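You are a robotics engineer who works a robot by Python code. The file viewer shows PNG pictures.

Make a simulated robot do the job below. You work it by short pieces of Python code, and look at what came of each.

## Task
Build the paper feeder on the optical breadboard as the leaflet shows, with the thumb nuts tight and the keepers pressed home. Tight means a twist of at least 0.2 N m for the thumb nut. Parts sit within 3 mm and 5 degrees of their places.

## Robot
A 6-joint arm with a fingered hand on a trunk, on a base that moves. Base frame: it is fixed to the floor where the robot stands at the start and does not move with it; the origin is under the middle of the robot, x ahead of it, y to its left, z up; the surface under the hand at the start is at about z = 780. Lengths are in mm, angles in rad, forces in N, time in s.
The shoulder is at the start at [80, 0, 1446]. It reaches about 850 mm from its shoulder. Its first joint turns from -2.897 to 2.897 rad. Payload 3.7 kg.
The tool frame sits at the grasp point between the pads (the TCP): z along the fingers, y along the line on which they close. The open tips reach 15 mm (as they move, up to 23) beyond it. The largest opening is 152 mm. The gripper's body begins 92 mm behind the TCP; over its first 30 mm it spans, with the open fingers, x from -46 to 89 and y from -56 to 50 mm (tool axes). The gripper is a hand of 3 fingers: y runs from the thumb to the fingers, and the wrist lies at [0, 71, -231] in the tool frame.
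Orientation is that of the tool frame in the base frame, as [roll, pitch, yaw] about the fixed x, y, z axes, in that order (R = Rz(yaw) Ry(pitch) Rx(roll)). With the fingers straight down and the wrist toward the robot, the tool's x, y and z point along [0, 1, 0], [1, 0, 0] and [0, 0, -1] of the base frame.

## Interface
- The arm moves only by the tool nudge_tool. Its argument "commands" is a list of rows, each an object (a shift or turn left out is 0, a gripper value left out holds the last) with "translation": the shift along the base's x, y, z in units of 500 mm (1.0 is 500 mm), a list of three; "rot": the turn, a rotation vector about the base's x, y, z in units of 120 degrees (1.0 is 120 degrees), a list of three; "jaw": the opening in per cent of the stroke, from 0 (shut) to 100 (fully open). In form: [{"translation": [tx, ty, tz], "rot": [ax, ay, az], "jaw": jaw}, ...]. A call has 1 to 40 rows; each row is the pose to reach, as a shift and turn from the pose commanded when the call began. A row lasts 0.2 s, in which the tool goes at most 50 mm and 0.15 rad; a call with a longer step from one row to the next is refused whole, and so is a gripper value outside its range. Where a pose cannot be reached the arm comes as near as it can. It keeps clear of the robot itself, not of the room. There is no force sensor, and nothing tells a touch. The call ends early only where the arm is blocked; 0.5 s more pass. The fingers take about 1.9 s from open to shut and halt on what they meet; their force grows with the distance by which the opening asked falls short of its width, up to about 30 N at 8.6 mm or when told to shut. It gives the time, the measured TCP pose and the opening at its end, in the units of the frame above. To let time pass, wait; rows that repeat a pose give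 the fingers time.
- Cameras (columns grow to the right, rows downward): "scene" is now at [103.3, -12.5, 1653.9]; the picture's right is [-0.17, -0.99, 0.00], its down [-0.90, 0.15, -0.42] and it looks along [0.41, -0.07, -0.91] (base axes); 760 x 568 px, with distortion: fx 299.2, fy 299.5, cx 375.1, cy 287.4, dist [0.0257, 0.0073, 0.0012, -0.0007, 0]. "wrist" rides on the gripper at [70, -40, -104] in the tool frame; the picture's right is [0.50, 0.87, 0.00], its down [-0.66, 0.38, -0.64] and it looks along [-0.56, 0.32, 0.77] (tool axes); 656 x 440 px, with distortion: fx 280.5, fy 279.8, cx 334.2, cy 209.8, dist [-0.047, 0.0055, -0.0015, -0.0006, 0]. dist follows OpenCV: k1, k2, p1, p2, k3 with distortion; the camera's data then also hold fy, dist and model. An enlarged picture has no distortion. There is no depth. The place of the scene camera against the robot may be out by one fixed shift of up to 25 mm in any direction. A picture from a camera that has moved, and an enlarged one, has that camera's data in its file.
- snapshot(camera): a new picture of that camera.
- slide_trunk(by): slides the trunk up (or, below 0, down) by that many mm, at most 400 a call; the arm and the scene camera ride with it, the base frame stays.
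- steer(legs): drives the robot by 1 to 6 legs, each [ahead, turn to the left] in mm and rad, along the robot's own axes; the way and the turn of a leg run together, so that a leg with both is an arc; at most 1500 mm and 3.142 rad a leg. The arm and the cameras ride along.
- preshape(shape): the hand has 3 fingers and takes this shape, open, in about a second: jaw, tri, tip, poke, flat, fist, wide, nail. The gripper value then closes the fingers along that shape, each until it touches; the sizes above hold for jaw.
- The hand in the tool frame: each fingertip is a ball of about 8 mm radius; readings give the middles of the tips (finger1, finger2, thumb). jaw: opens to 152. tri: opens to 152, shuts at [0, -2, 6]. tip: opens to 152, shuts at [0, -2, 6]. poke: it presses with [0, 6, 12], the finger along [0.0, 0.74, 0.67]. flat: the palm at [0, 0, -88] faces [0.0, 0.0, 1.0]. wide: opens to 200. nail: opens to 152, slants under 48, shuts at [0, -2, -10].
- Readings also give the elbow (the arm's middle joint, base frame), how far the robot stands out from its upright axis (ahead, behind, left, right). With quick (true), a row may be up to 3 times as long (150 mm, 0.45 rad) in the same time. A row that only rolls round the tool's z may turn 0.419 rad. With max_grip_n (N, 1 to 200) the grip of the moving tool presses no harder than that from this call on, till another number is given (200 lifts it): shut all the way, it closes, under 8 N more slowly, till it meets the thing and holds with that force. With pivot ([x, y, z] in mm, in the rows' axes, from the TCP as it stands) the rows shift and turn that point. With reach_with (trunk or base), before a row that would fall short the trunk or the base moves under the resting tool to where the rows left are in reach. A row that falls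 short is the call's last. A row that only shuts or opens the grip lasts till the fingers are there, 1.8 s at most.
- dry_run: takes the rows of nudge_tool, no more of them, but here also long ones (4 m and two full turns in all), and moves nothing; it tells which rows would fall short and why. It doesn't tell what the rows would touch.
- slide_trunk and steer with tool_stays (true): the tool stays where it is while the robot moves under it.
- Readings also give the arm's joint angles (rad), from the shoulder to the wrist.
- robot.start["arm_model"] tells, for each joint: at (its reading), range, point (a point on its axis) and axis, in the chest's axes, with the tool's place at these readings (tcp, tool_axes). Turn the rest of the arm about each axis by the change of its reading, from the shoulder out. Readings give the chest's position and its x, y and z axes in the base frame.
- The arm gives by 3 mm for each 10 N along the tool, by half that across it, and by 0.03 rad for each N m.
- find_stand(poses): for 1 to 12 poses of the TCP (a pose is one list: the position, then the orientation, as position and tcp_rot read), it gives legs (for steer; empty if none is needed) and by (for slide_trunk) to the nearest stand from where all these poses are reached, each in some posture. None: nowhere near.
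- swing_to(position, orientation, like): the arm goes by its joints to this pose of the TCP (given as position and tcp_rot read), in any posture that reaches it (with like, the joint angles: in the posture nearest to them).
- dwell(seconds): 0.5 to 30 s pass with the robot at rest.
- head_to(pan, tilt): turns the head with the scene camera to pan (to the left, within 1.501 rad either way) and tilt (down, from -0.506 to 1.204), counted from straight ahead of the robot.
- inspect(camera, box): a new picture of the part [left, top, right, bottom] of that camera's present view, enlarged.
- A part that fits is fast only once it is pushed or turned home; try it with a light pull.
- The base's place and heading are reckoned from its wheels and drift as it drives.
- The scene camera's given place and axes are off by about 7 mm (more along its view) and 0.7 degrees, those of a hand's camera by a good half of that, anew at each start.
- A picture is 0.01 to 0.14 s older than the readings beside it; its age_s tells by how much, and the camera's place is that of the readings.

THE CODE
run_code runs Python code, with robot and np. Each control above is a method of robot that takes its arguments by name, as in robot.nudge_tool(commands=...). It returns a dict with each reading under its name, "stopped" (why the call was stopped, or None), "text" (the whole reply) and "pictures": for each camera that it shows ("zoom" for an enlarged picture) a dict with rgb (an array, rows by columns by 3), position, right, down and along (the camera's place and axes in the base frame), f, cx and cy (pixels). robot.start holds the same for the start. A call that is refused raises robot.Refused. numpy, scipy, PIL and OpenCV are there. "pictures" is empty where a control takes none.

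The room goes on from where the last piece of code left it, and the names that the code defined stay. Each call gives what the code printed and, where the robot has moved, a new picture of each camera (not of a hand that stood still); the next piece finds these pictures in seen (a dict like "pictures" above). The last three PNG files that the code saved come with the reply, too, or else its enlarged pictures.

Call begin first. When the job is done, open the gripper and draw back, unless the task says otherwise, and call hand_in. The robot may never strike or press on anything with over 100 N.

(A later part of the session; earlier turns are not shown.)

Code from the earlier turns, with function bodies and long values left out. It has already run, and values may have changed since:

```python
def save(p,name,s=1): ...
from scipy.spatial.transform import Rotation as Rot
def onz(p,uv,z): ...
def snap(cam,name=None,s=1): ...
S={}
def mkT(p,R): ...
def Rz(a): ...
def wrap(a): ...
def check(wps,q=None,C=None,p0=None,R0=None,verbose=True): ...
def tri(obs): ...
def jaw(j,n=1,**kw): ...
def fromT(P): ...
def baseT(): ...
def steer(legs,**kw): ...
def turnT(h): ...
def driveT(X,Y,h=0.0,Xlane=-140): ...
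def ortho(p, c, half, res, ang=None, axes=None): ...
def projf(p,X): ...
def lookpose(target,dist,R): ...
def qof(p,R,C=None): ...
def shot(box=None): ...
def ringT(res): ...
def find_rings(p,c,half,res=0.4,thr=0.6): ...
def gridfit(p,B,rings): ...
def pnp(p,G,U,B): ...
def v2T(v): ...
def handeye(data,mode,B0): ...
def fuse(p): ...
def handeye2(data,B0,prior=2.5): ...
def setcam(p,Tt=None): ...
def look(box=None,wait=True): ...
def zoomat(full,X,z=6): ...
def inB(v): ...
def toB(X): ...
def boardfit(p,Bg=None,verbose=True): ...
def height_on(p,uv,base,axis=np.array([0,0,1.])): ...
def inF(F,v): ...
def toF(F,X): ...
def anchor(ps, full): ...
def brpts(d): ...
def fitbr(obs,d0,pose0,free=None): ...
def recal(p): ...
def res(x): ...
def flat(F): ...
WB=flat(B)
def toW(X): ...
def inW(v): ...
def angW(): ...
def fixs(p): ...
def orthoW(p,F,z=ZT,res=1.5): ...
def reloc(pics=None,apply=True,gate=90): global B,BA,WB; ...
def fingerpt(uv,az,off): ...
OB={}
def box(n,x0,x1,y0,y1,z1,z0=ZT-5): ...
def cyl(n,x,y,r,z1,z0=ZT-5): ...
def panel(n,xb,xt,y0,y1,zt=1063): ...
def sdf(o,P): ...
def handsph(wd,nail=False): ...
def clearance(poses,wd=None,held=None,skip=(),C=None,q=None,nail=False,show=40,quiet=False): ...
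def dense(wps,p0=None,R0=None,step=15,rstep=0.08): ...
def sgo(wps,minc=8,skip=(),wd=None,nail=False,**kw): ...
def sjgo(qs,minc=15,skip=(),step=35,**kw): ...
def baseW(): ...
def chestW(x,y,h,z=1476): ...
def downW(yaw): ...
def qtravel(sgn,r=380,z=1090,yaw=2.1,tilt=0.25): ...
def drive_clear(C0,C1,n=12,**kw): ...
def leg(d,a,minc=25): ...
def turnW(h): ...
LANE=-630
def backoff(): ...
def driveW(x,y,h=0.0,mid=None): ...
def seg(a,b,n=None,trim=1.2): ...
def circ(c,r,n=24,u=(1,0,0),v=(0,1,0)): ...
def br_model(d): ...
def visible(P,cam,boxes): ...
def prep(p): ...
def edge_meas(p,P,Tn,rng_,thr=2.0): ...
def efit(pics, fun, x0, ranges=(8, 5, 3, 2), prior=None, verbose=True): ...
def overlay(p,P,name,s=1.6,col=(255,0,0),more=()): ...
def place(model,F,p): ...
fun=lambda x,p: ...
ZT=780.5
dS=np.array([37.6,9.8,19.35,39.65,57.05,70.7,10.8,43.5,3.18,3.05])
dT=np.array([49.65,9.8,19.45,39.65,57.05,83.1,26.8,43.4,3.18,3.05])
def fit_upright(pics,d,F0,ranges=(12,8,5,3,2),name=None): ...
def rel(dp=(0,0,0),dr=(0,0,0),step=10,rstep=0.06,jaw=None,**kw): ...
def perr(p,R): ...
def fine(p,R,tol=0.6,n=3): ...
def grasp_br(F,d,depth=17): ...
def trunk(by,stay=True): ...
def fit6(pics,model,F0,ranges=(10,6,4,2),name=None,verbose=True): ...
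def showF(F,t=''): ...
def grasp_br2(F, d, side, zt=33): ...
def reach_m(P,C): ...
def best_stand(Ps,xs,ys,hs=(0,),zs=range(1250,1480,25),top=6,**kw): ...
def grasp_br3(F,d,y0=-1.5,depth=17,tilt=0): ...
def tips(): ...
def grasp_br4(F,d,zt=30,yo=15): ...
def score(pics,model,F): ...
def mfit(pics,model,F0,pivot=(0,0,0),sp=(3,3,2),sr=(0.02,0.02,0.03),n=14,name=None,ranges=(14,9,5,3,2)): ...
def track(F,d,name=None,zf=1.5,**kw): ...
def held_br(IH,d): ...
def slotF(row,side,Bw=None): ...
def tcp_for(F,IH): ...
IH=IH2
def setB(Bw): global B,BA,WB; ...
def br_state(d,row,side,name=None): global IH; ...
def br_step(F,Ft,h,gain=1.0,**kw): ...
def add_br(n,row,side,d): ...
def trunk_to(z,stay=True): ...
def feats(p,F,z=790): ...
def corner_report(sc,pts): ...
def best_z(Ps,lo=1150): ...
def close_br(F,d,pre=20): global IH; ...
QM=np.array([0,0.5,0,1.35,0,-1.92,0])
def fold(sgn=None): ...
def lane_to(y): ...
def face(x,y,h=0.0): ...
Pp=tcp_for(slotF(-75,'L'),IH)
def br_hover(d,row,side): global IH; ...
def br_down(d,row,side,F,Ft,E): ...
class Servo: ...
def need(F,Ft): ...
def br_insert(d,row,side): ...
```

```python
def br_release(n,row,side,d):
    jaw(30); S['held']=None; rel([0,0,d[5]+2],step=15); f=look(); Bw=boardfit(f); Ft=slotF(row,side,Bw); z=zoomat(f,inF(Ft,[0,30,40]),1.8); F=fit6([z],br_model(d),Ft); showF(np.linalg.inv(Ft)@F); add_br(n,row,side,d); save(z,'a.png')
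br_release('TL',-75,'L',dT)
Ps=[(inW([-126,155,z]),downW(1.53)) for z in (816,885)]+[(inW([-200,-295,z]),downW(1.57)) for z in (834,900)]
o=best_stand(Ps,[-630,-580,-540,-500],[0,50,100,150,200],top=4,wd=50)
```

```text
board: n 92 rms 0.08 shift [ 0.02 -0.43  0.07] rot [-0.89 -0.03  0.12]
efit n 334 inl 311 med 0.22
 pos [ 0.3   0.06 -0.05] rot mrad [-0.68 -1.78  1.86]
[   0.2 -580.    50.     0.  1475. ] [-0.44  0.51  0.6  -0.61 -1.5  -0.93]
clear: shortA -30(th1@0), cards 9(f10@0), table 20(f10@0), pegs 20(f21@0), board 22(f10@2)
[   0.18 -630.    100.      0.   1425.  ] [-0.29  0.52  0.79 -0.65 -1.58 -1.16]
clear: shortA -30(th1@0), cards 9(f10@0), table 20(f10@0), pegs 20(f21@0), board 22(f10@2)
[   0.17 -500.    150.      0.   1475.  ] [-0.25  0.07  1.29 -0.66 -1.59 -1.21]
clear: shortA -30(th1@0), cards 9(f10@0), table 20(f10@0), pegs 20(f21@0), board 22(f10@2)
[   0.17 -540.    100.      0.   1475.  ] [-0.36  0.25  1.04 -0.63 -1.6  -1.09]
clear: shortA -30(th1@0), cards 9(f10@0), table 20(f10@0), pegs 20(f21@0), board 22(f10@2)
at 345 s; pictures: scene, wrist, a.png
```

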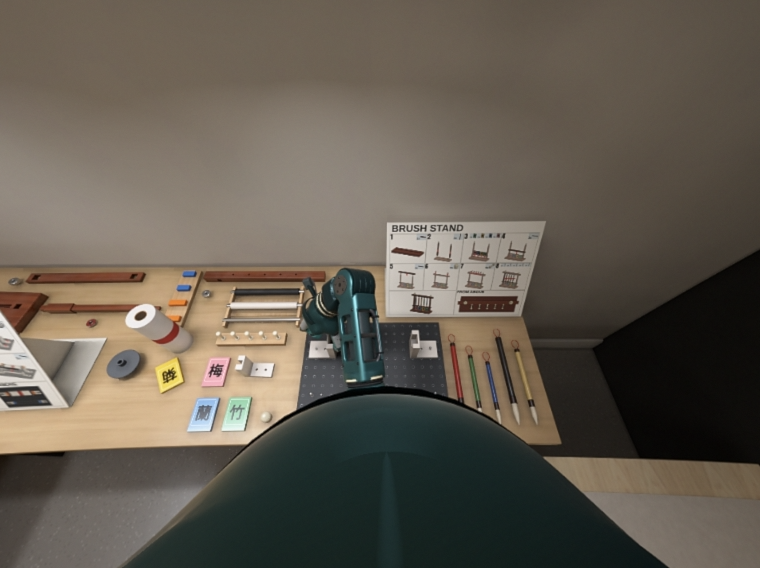

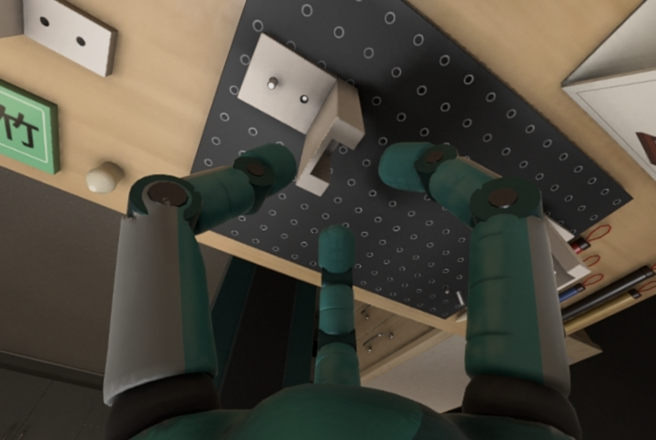

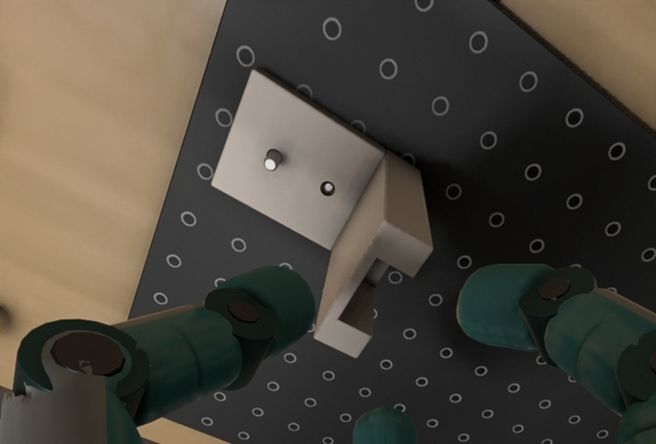

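```python
reloc.__defaults__=(None,True,130)
sgo([(S['p']+[0,0,70],S['R'])]); trunk_to(1476,False); backoff(); fold(1); lane_to(80); face(-570,80); jaw(40)
P1=(inW([-140,150,1000]),downW(2.2)); P2=(inW([-135,150,905]),downW(1.65)); check([P1,P2]); sgo([P1,P2])
F0=WB@mkT([-127.5,100,ZT],Rz(-0.04)); f=look(); z=zoomat(f,inF(F0,[0,30,40]),1.8)
F=mfit([z],br_model(dS),F0,pivot=(0,30,0),sp=(4,4,0.5),sr=(0.002,0.002,0.03),n=20); FsA=fit_upright([z],dS,F,ranges=(5,3,2),name='a.png')
```

```text
clear: TL 38(f20@0)
clear: 
reloc: 563 of 2105, turn -0.0062, shift [  8.64 -10.79] at [-73. 175.] spread [135. 436.]
reloc: 538 of 2205, turn -0.0002, shift [-1.06  0.39] at [-35. 147.] spread [146. 493.]
base W [-570.04   74.18    0.01]
wp [ 306. -309. 1000.] q [-0.4   0.15  1.89 -0.7  -1.79 -2.04] marg 0.16 elbow [  34. -273. 1144.] wrist [ 282. -243. 1231.]
wp [ 311. -311.  905.] q [-0.39  0.24  1.4  -0.68 -1.82 -1.37] marg 0.18 elbow [  63. -271. 1152.] wrist [ 325. -241. 1136.]
margin 0.16 jump 0.07
clear: shortA 38(th0@15)
mfit 112/342 tries 20
efit n 127 inl 108 med 0.30
pose W [-127.89   97.58  780.69] yaw -0.0371
at 377 s; pictures: scene, wrist, a.png
```

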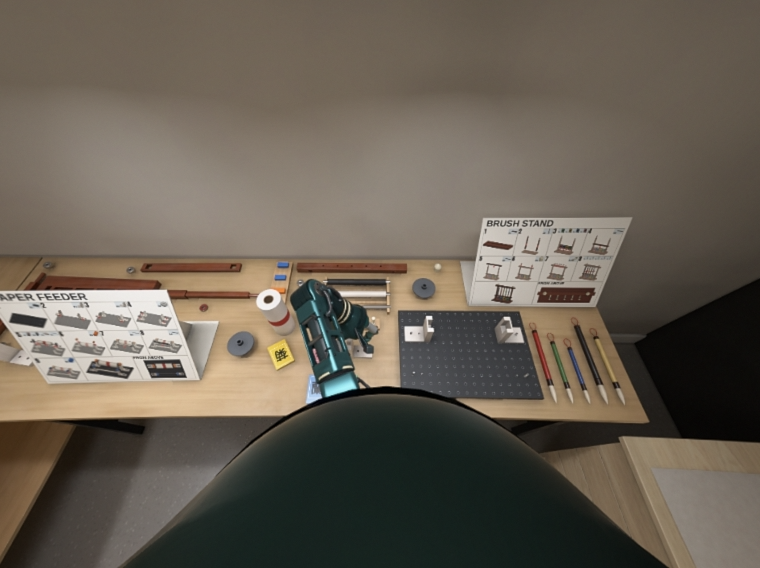

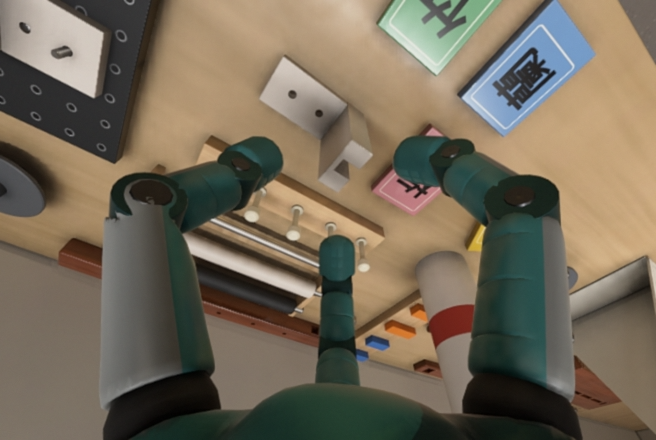

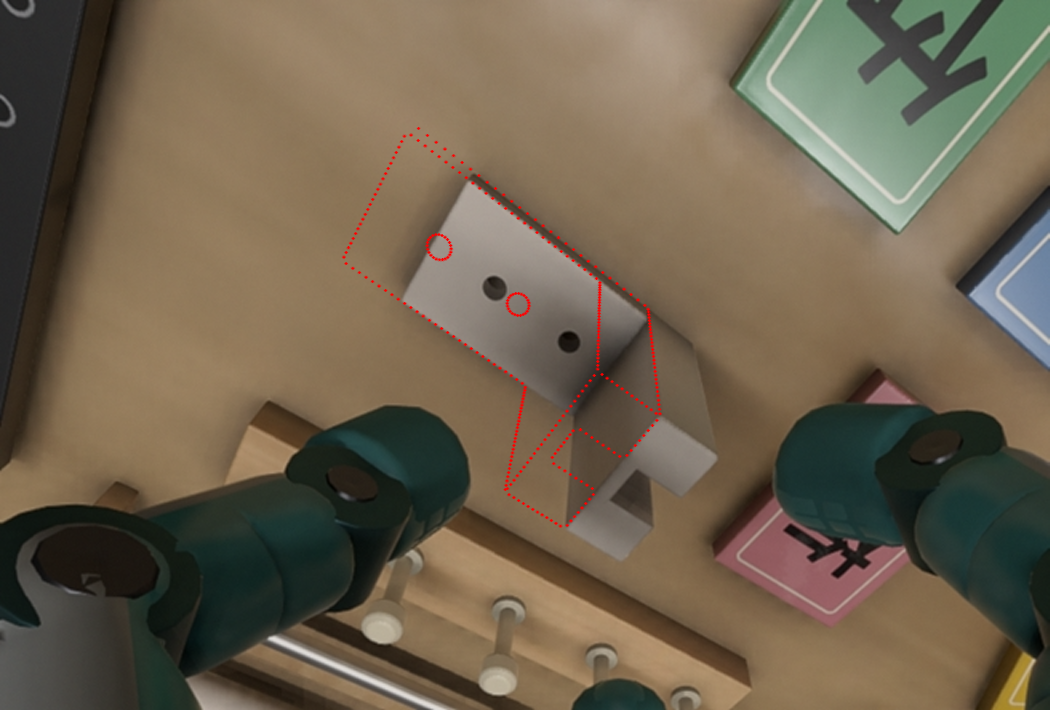

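```python
def from_holes(z,u1,u2,s=1.6):
    a=onz(z,np.array(u1)/s,ZT+9.8); b=onz(z,np.array(u2)/s,ZT+9.8); return mkT([a[0],a[1],ZT],Rz(np.arctan2(*(b-a)[1::-1])-np.pi/2))
FsA=fit_upright([z],dS,from_holes(z,(494,288),(569,342)))
def br_approach(F,d,n):
    G=grasp_br4(F,d); H=(G[0]+[0,0,d[5]-4],G[1]); zc=best_z([G,H]); trunk_to(zc); clearance(dense([H,G]),skip=[n])
    sgo([H],skip=[n]); f=look(); z=zoomat(f,inF(F,[0,30,40]),1.6); F2=fit_upright([z],d,F); assert np.linalg.norm(F[:3,3]-F2[:3,3])<4 and score([z],br_model(d),F2)[0]>170; F=F2; G=grasp_br4(F,d)
    dp,dr=perr(*G); rel([dp[0],dp[1],0],dr); rel([0,0,dp[2]]); f=fine(*G,n=1,tol=1.2); z=zoomat(f,inF(F,[0,30,40]),1.4); F=fit_upright([z],d,F,name='a.png'); print(perr(*grasp_br4(F,d))); return F
FsA=br_approach(FsA,dS,'shortA')
```

```text
efit n 339 inl 326 med 0.24
pose W [-127.2   115.11  780.75] yaw -0.0355
trunk best 1476 0.2
clear: cards 10(f10@6), pegs 17(f21@6), table 21(f10@6)
clear: 
efit n 337 inl 325 med 0.24
pose W [-126.74  115.05  780.5 ] yaw -0.0368
fine 1 [ 0.61  0.02 -0.25] [ 3.46 -4.28 -4.51]
efit n 309 inl 278 med 0.32
pose W [-127.73  114.26  780.68] yaw -0.0356
(array([-0.63, -0.45, -0.07]), array([ 0., -0., -0.]))
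at 382 s; pictures: scene, wrist, a.png
```

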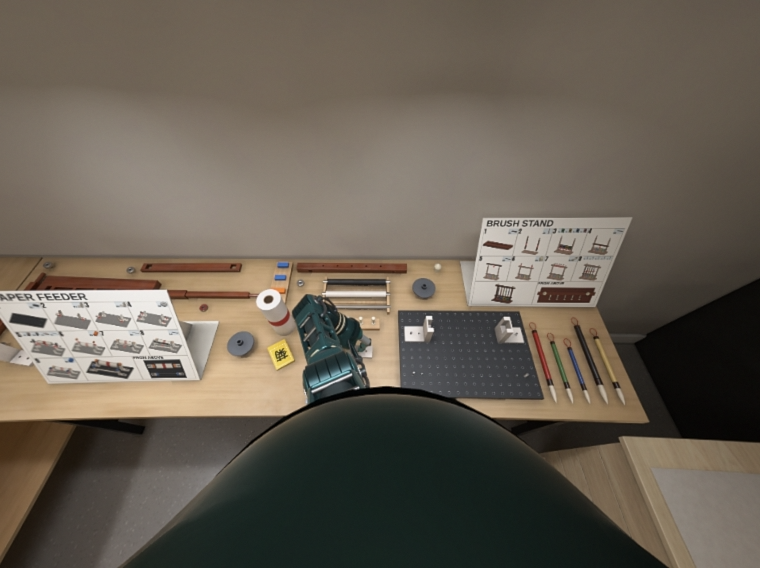

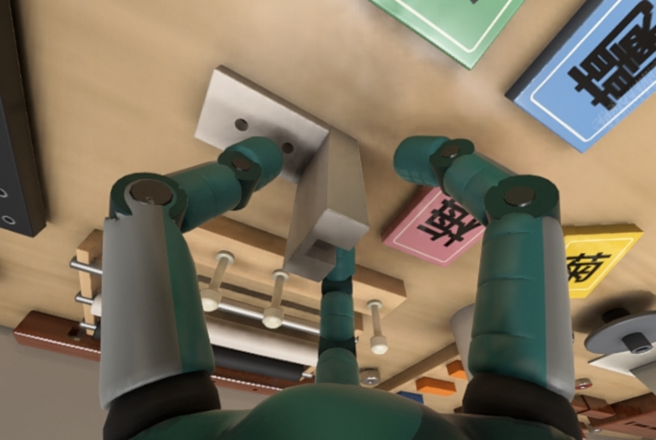

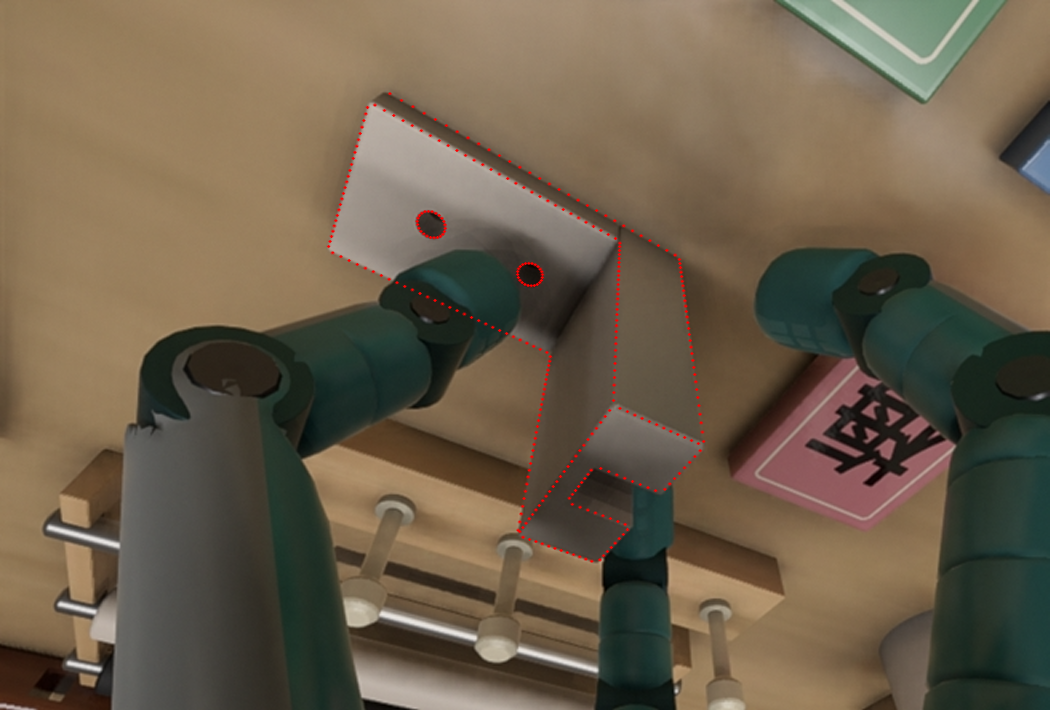

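```python
close_br(FsA,dS); OB.pop('shortA')
```

```text
27.8 [[17.6, 10.6, 6.3], [-16.8, 9.8, 4.3], [0.8, -22.0, 6.1]]
27.6 [[13.8, 8.0, 4.4], [-14.4, 8.2, 4.5], [0.8, -22.0, 6.1]]
25.1 [[11.3, 7.5, 3.6], [-11.5, 5.5, 3.1], [0.8, -22.0, 6.1]]
mfit 218/342 tries 6
moved pos [-0.55 -0.46  0.1 ] rot mrad [20.52 -6.61  5.11]
25.7 [[11.8, 6.7, 2.6], [-11.4, 7.3, 3.9], [0.8, -22.0, 6.1]]
mfit 221/342 tries 6
slip pos [0.16 0.03 0.16] rot mrad [ -2.3  -10.4   -5.76]
z axis [-0.02 -0.01  1.  ]
at 391 s; pictures: scene, wrist, a.png
```

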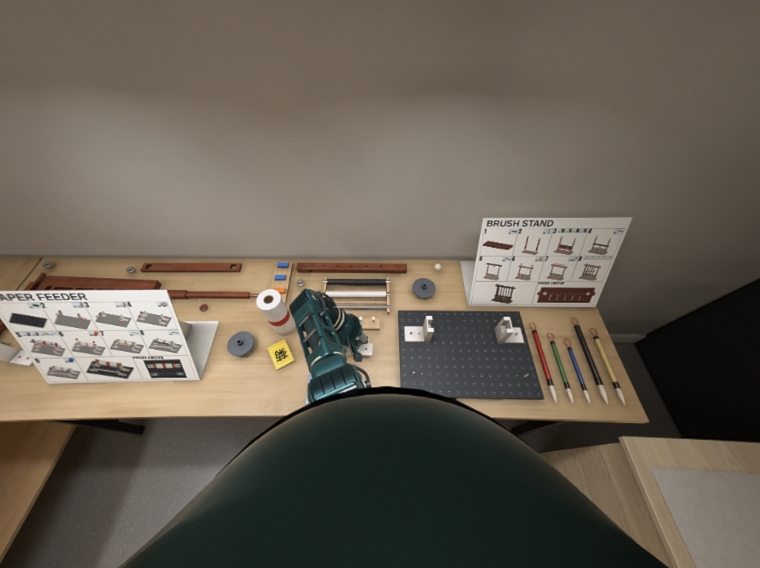

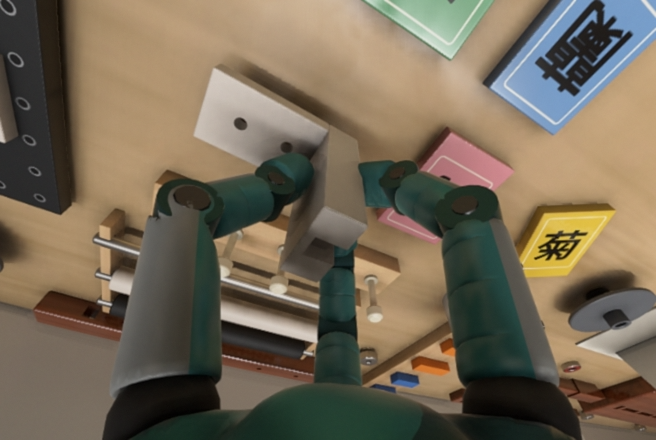

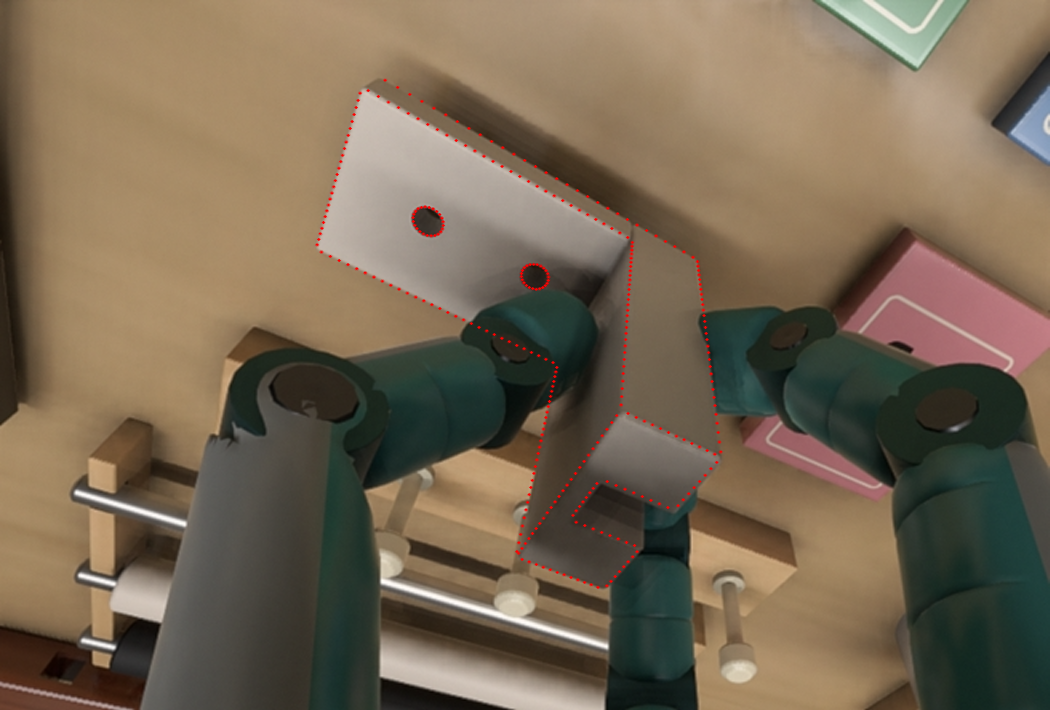

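```python
def br_hover(d,row,side):
    global IH
    f=look(); setB(boardfit(f)); F=track(S['Tt']@IH,d,n=4); IH2=np.linalg.inv(S['Tt'])@F; showF(np.linalg.inv(IH)@IH2,'slip'); IH=IH2
    Pp=tcp_for(slotF(row,side),IH); H=(Pp[0]+[0,0,60],Pp[1]); zc=best_z([Pp,H]); H2=(Pp[0]+[0,0,110],Pp[1])
    if zc<S['C'][2,3]: sgo([H2],step=28,rstep=0.09); trunk_to(zc); sgo([H])
    else: sgo([H2,H],step=28,rstep=0.09); trunk_to(zc)
    F,Ft,E=br_state(d,row,side); br_step(F,Ft,29)
sgo([(S['p']+[0,0,50],downW(1.7)),(inW([-185,60,940]),downW(1.9)),(inW([-200,-200,950]),downW(1.6))],step=28,rstep=0.09)
br_hover(dS,-200,'R'); F,Ft,E,sv=br_insert(dS,-200,'R')
```

```text
clear: cards 24(held@0), table 34(held@0)
board: n 54 rms 0.08 shift [-1.61 -0.81  0.01] rot [-0.31  0.44  0.45]
mfit 218/342 tries 4
slip pos [-0.01  0.03  0.23] rot mrad [-0.88  0.62 -2.39]
trunk best 1338 0.51
clear: 
clear: 
stud [-2.5   2.62 60.19] pin [-2.42  2.62 60.05] rot [-5.  6. -3.] fit 218/342
stud [ 1.15 -2.65 29.42] pin [ 1.2  -2.65 29.33] rot [-3. -2. -2.] fit 225/342
stud [ 0.19  1.03 24.95] pin [ 0.22  1.03 25.24] rot [ 11. -11.  -1.] fit 218/342
stud [-0.22  0.45 25.11] pin [-0.18  0.45 25.06] rot [-2.  7. -2.] fit 221/342
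stud [ 0.24  0.28 24.68] pin [ 0.29  0.28 24.71] rot [ 1. -1. -2.] fit 217/342
stud [ 0.63  0.88 17.31] pin [ 0.64  0.88 17.4 ] rot [ 4. -0. -1.] fit 223/342
stud [ 0.34 -0.27 11.45] pin [ 0.35 -0.27 11.51] rot [ 2. -0. -1.] fit 222/342
stud [0.23 0.47 4.27] pin [0.28 0.47 4.31] rot [ 2.  0. -2.] fit 207/342
stud [ 0.22 -0.08  0.29] pin [ 0.3  -0.08  0.45] rot [  7. -10.  -4.] fit 209/342
stud [ 0.21 -0.11  0.25] pin [ 0.31 -0.11  0.41] rot [  6. -11.  -4.] fit 208/342
at 414 s; pictures: scene, wrist, a.png
```

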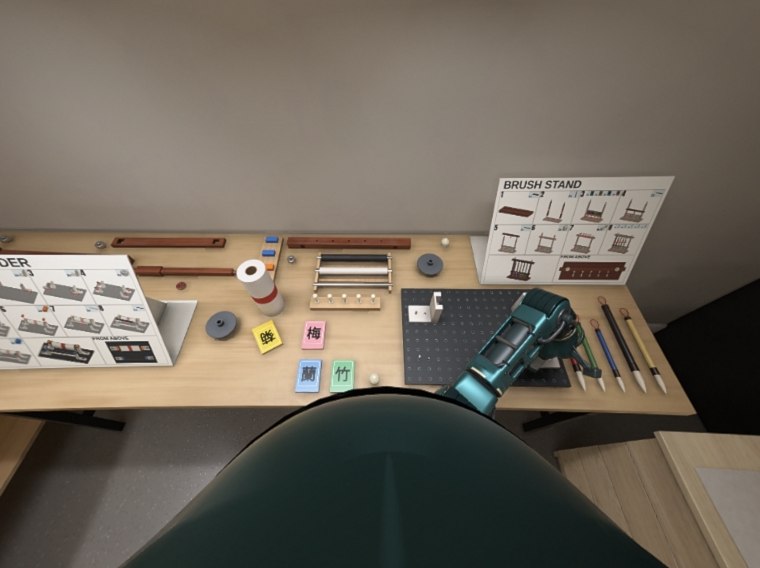

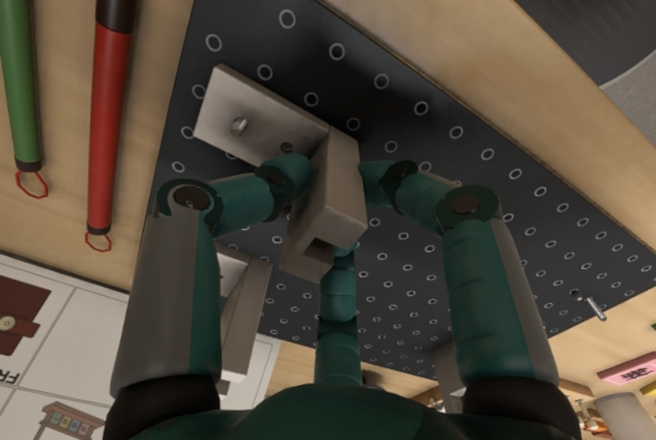

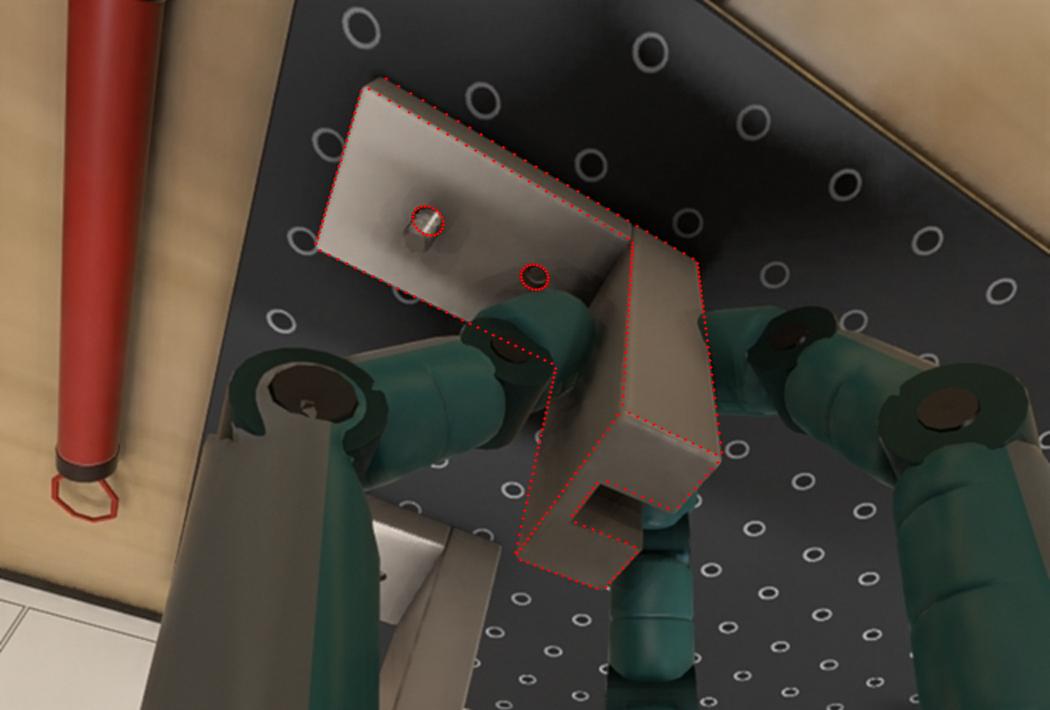

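```python
br_release('SR',-200,'R',dS); sgo([(S['p']+[0,0,60],S['R'])]); trunk_to(1476,False); backoff(); fold(1)
def to_left(x,y):
    turnW(np.pi/2-0.1); reloc([fixs(snap('scene'))]); b=baseW(); d=np.array([x-b[0],y-b[1]]); turnW(np.arctan2(d[1],d[0])); leg(np.linalg.norm(d)-130,0)
    reloc([fixs(snap('scene'))]); b=baseW(); print(b); d=np.array([x-b[0],y-b[1]]); turnW(np.clip(np.arctan2(d[1],d[0]),1.2,1.65)); leg(min(d[1],200),0); reloc([fixs(snap('scene'))]); print('base W',baseW())
to_left(-520,975)
```

```text
board: n 81 rms 0.09 shift [ 1.05 -0.18 -0.06] rot [ 1.16 -0.21 -0.75]
efit n 338 inl 304 med 0.22
 pos [ 0.09 -0.05  0.61] rot mrad [-1.58 -4.05 -8.17]
clear: SR 38(f20@0)
clear: 
reloc: 342 of 1145, turn -0.0061, shift [-4.51 -6.1 ] at [-86. 410.] spread [136. 299.]
reloc: 150 of 607, turn -0.0122, shift [  2.3  -25.32] at [ -71. 1082.] spread [118. 137.]
[-530.81  840.93    1.5 ]
reloc: 81 of 316, turn 0.0190, shift [ 2.66 -3.28] at [  62. 1141.] spread [140. 123.]
base W [-527.35  981.18    1.47]
at 437 s; pictures: scene, wrist, a.png
```

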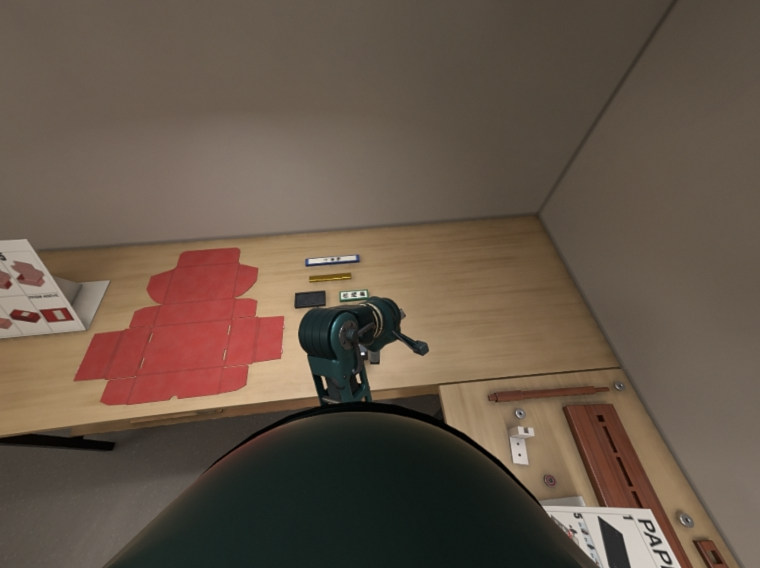

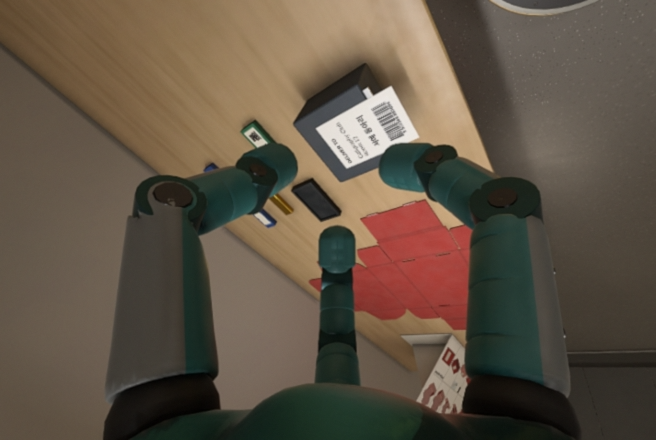

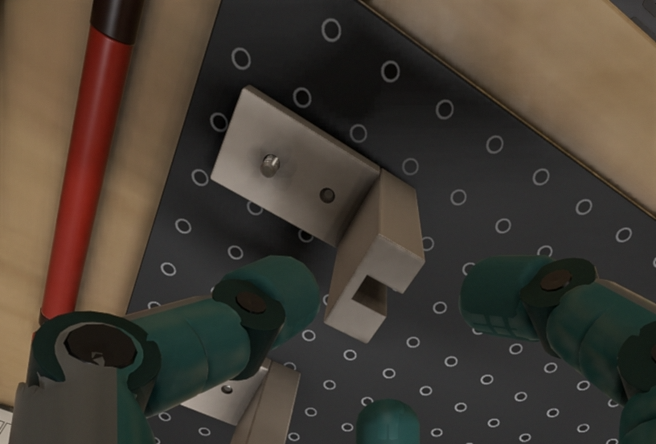

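```python
jaw(40); cyl('nut4',-112,1208,13,795); cyl('bear2',-92,1054,13,789); cyl('nut1',192,1255,13,795); cyl('nut2',173,966,13,795); cyl('nut3',125,352,13,795); cyl('bear1',22,665,13,789)
P1=(inW([-170,1190,1010]),downW(2.3)); P2=(inW([-140,1175,900]),downW(1.7)); check([P1,P2]); sgo([P1,P2])
F0=WB@mkT([-146,1116,ZT],Rz(1.32-np.pi/2)); f=look(); z=zoomat(f,inF(F0,[0,30,40]),1.8)
F=mfit([z],br_model(dS),F0,pivot=(0,30,0),sp=(6,6,0.5),sr=(0.002,0.002,0.04),n=25); FsB=fit_upright([z],dS,F,ranges=(5,3,2),name='a.png')
zn=zoomat(f,inW([-112,1208,790]),6); save(zn,'b.png',1.5)
```

```text
wp [ 560.  660. 1010.] q [ 0.92  0.21  1.85 -0.71 -1.83 -2.03] marg 0.09 elbow [ 291.  659. 1148.] wrist [ 529.  724. 1241.]
wp [584. 637. 900.] q [ 1.01  0.35  1.21 -0.67 -1.78 -1.31] marg 0.18 elbow [ 338.  659. 1167.] wrist [ 595.  707. 1131.]
margin 0.09 jump 0.06
clear: shortB 33(th0@32)
mfit 266/342 tries 1
efit n 333 inl 285 med 0.21
pose W [-138.26 1118.47  780.64] yaw -0.1910
at 442 s; pictures: scene, wrist, a.png, b.png
```

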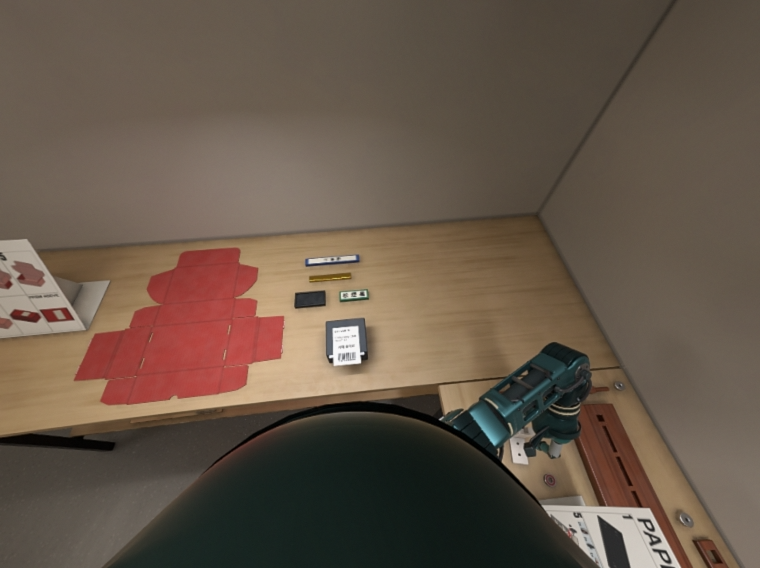

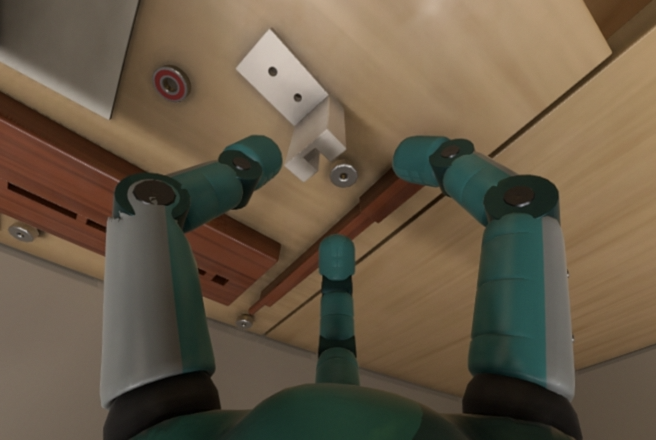

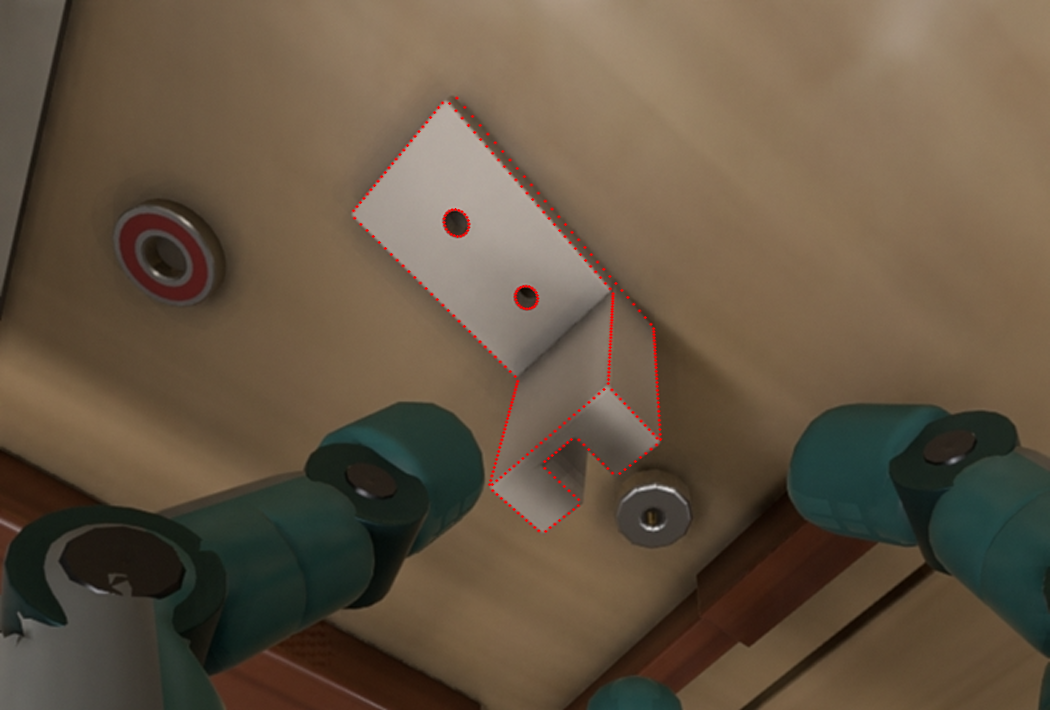

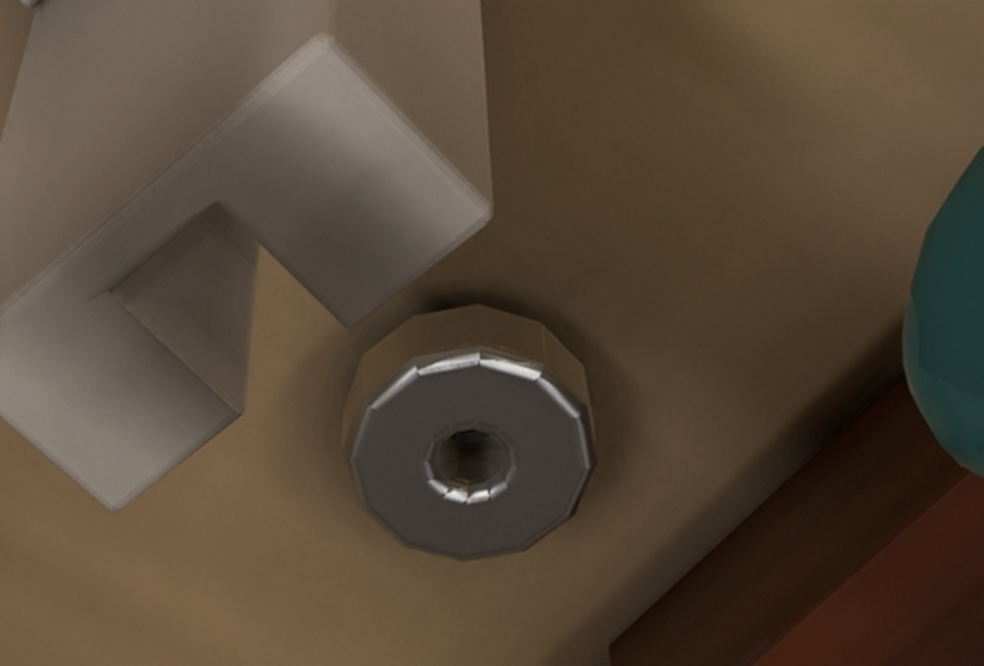

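```python
zb=zoomat(f,inW([-92,1054,786]),6)
FsB=br_approach(FsB,dS,'shortB'); f=look(); zn2=zoomat(f,inW([-112,1208,790]),5); zb2=zoomat(f,inW([-92,1054,786]),5); save(np.vstack([zb['rgb'],zb2['rgb']]),'b.png')
```

```text
trunk best 1452 0.1
clear: nut4 16(f20@9), table 21(f10@9), post2 39(f11@9)
clear: 
efit n 333 inl 307 med 0.23
pose W [-139.25 1118.98  779.84] yaw -0.1917
fine 1 [ 0.54 -0.06 -0.45] [-6.02  1.88 -1.14]
efit n 308 inl 252 med 0.30
pose W [-139.38 1119.11  779.63] yaw -0.1934
(array([ 0.55,  0.06, -0.66]), array([-0.01,  0.  , -0.  ]))
at 449 s; pictures: scene, wrist, a.png, b.png
```

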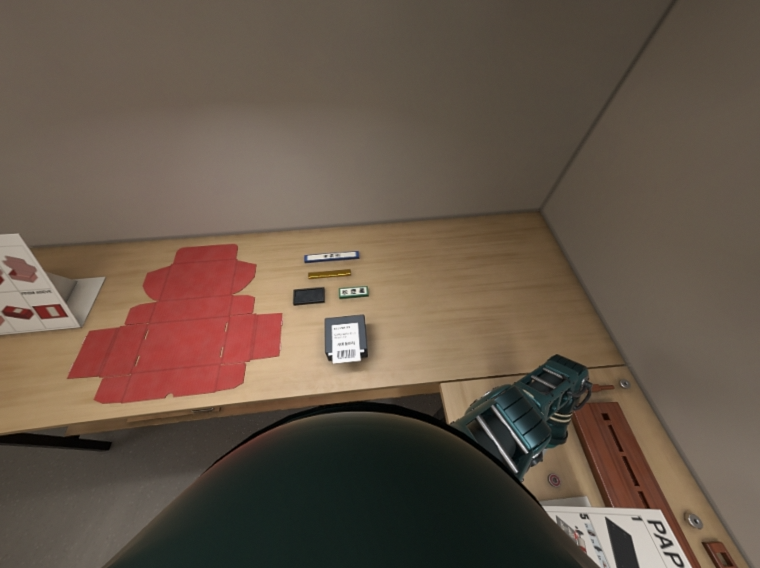

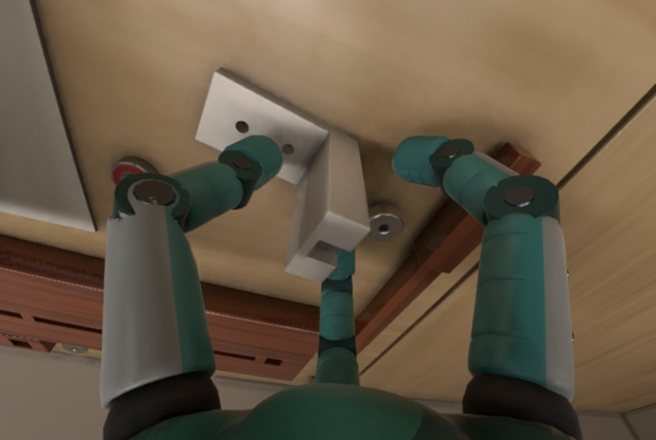

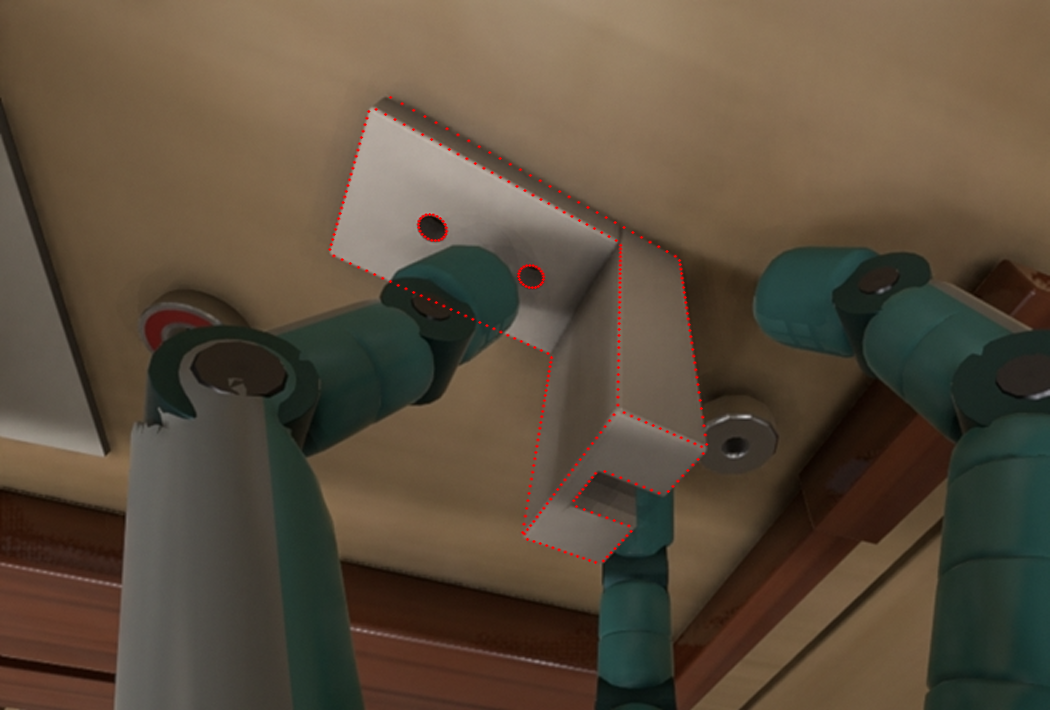

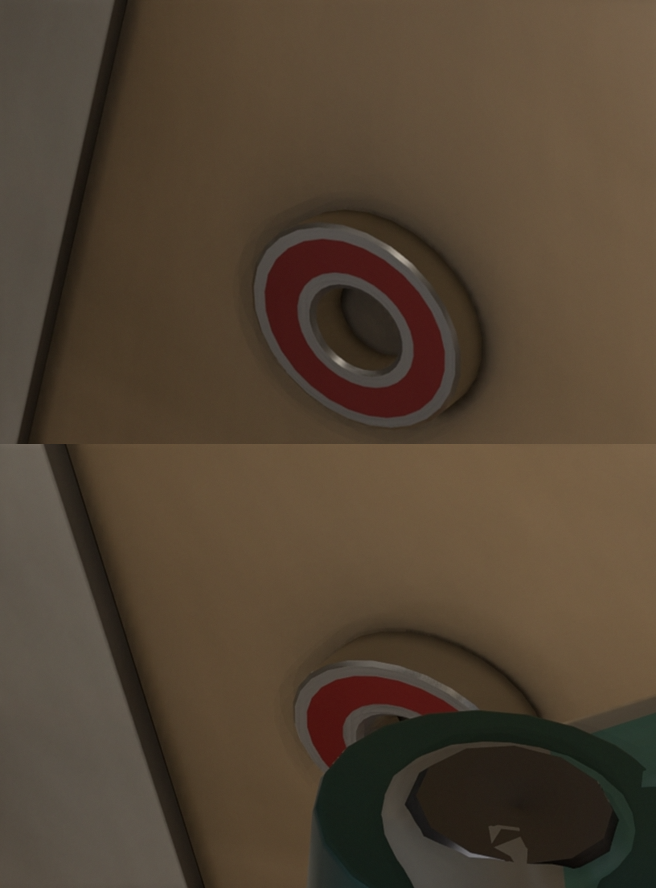

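```python
X,e=tri([(zn,np.array([471,463])/1.5),(seen['wrist'] if False else f,(384,228))]); print('nut top',toW(X),e)
print('nut R',[np.linalg.norm(onz(zn,np.array(u)/1.5,X[2])-X).round(1) for u in [(350,461),(597,462),(465,561),(478,350)]],'hole',[np.linalg.norm(onz(zn,np.array(u)/1.5,X[2])-X).round(1) for u in [(427,461),(516,461),(438,461),(505,461)]])
print('head side',height_on(zn,np.array([476,304])/1.5,onz(zn,np.array([478,346])/1.5,X[2]-1)))
c=onz(zb,(355,329),ZT+8); print('bearing',toW(c),[np.linalg.norm(onz(zb,u,ZT+8)-c).round(1) for u in [(254,280),(456,370),(320,226),(400,428),(309,310),(402,350)]])
print('leaf foot corner',toW(onz(f,(95,232),ZT+2)))
close_br(FsB,dS); OB.pop('shortB')
```

```text
nut top [ -97.76 1217.19  788.04] [0.3, 0.3]
nut R [np.float64(12.9), np.float64(12.9), np.float64(12.4), np.float64(13.7)] hole [np.float64(4.9), np.float64(4.4), np.float64(3.7), np.float64(3.3)]
head side (np.float64(-8.465182514720706), np.float64(0.0036369037415473963))
bearing [ -82.08 1060.59  788.5 ] [np.float64(12.4), np.float64(12.7), np.float64(12.4), np.float64(12.9), np.float64(5.7), np.float64(5.9)]
leaf foot corner [ -20.89 1026.35  782.5 ]
29.2 [[20.8, 12.2, 6.2], [-20.4, 11.4, 6.8], [-0.1, -24.3, 7.0]]
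23.5 [[14.9, 9.3, 5.0], [-14.5, 8.7, 5.0], [0.0, -20.3, 6.6]]
22.7 [[11.9, 7.5, 3.8], [-11.3, 7.3, 4.5], [0.1, -22.2, 6.9]]
mfit 213/342 tries 6
moved pos [ 0.69 -0.72  0.59] rot mrad [23.82  2.37  4.28]
23.5 [[11.9, 7.5, 3.8], [-11.3, 7.3, 4.5], [-0.6, -21.0, 5.8]]
mfit 228/342 tries 6
slip pos [ 0.06  0.22 -0.05] rot mrad [ 4.87 -3.82 -0.51]
z axis [-0.01 -0.03  1.  ]
at 458 s; pictures: scene, wrist, a.png
```

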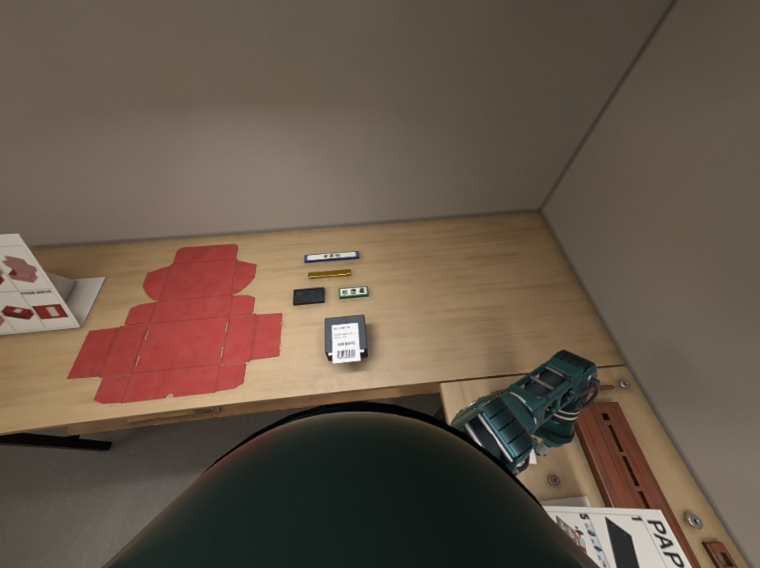

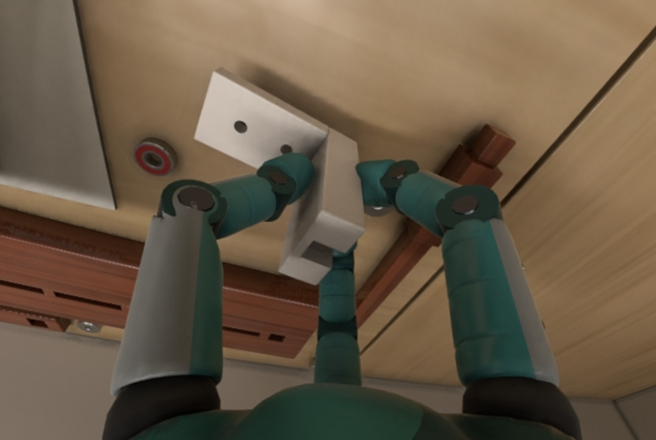

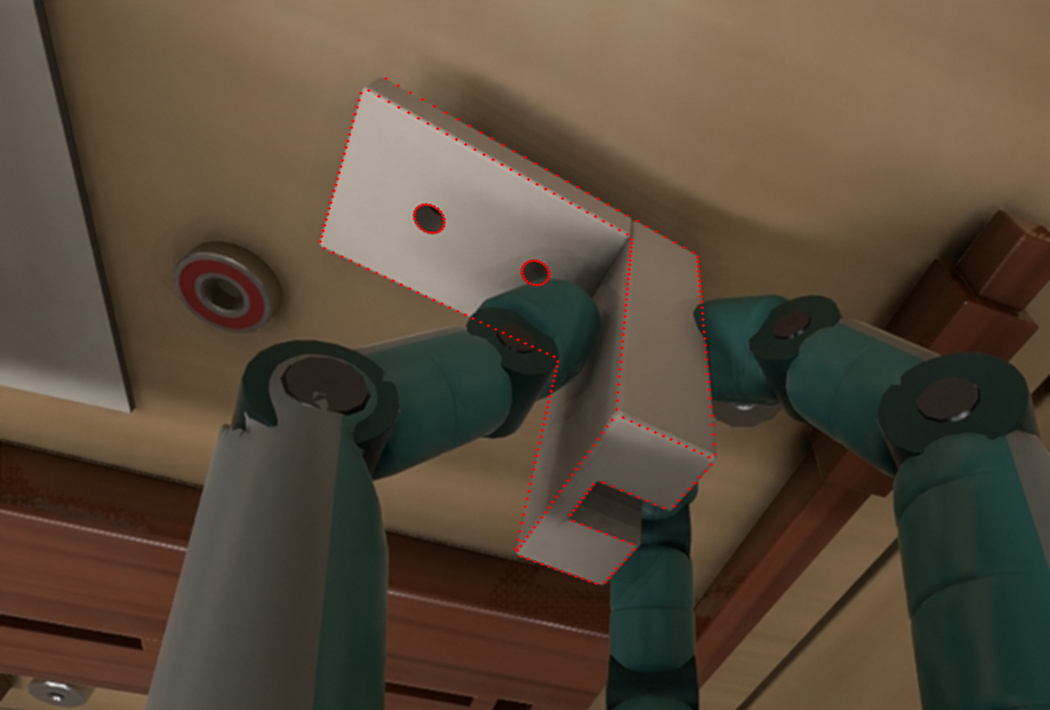

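```python
def lane_to(y):
    b=baseW(); d=np.array([LANE-b[0],y-b[1]]); h=np.arctan2(d[1],d[0]); L=np.linalg.norm(d)/1.035
    if abs(wrap(h-b[2]))>np.pi/2+0.3: h=wrap(h+np.pi); L=-L
    turnW(h); leg(L,0)
trunk_to(1476,False); sgo([(S['p']+[0,0,30],downW(1.65)),(inW([-170,1190,1010]),downW(2.3))],step=25,rstep=0.08); fold(-1)
lane_to(-200); face(-590,-200)
br_hover(dS,-200,'L'); F,Ft,E,sv=br_insert(dS,-200,'L')
```

```text
clear: 
clear: 
reloc: 578 of 1418, turn 0.0240, shift [ 3.02 63.02] at [-85.  78.] spread [141. 409.]
reloc: 607 of 1434, turn 0.0004, shift [-1.07  0.64] at [-65. 141.] spread [144. 436.]
base W [-586.9 -153.1    0. ]
board: n 79 rms 0.07 shift [ 0.35 -1.11 -0.58] rot [-1.75  0.73  0.03]
mfit 199/342 tries 4
slip pos [ 0.06  0.11 -0.22] rot mrad [  5.44 -13.09  -0.47]
trunk best 1434 0.18
clear: 
clear: 
stud [ 1.46  1.06 58.26] pin [ 1.38  1.06 58.4 ] rot [ 6. -3.  3.] fit 219/342
stud [-1.02 -0.56 30.47] pin [-1.11 -0.56 30.44] rot [-1.  5.  4.] fit 213/342
stud [-0.23 -0.54 24.91] pin [-0.1  -0.54 24.88] rot [-1. -5. -5.] fit 214/342
stud [-0.1  -0.59 24.77] pin [-0.01 -0.59 24.72] rot [-2. -3. -4.] fit 227/342
stud [-0.18 -0.6  25.54] pin [-0.08 -0.61 25.5 ] rot [-2. -2. -4.] fit 227/342
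stud [-0.08 -1.32 21.51] pin [-0.12 -1.35 20.23] rot [-51.  10.   1.] fit 216/342
caught
at 504 s; pictures: scene, wrist, a.png
```

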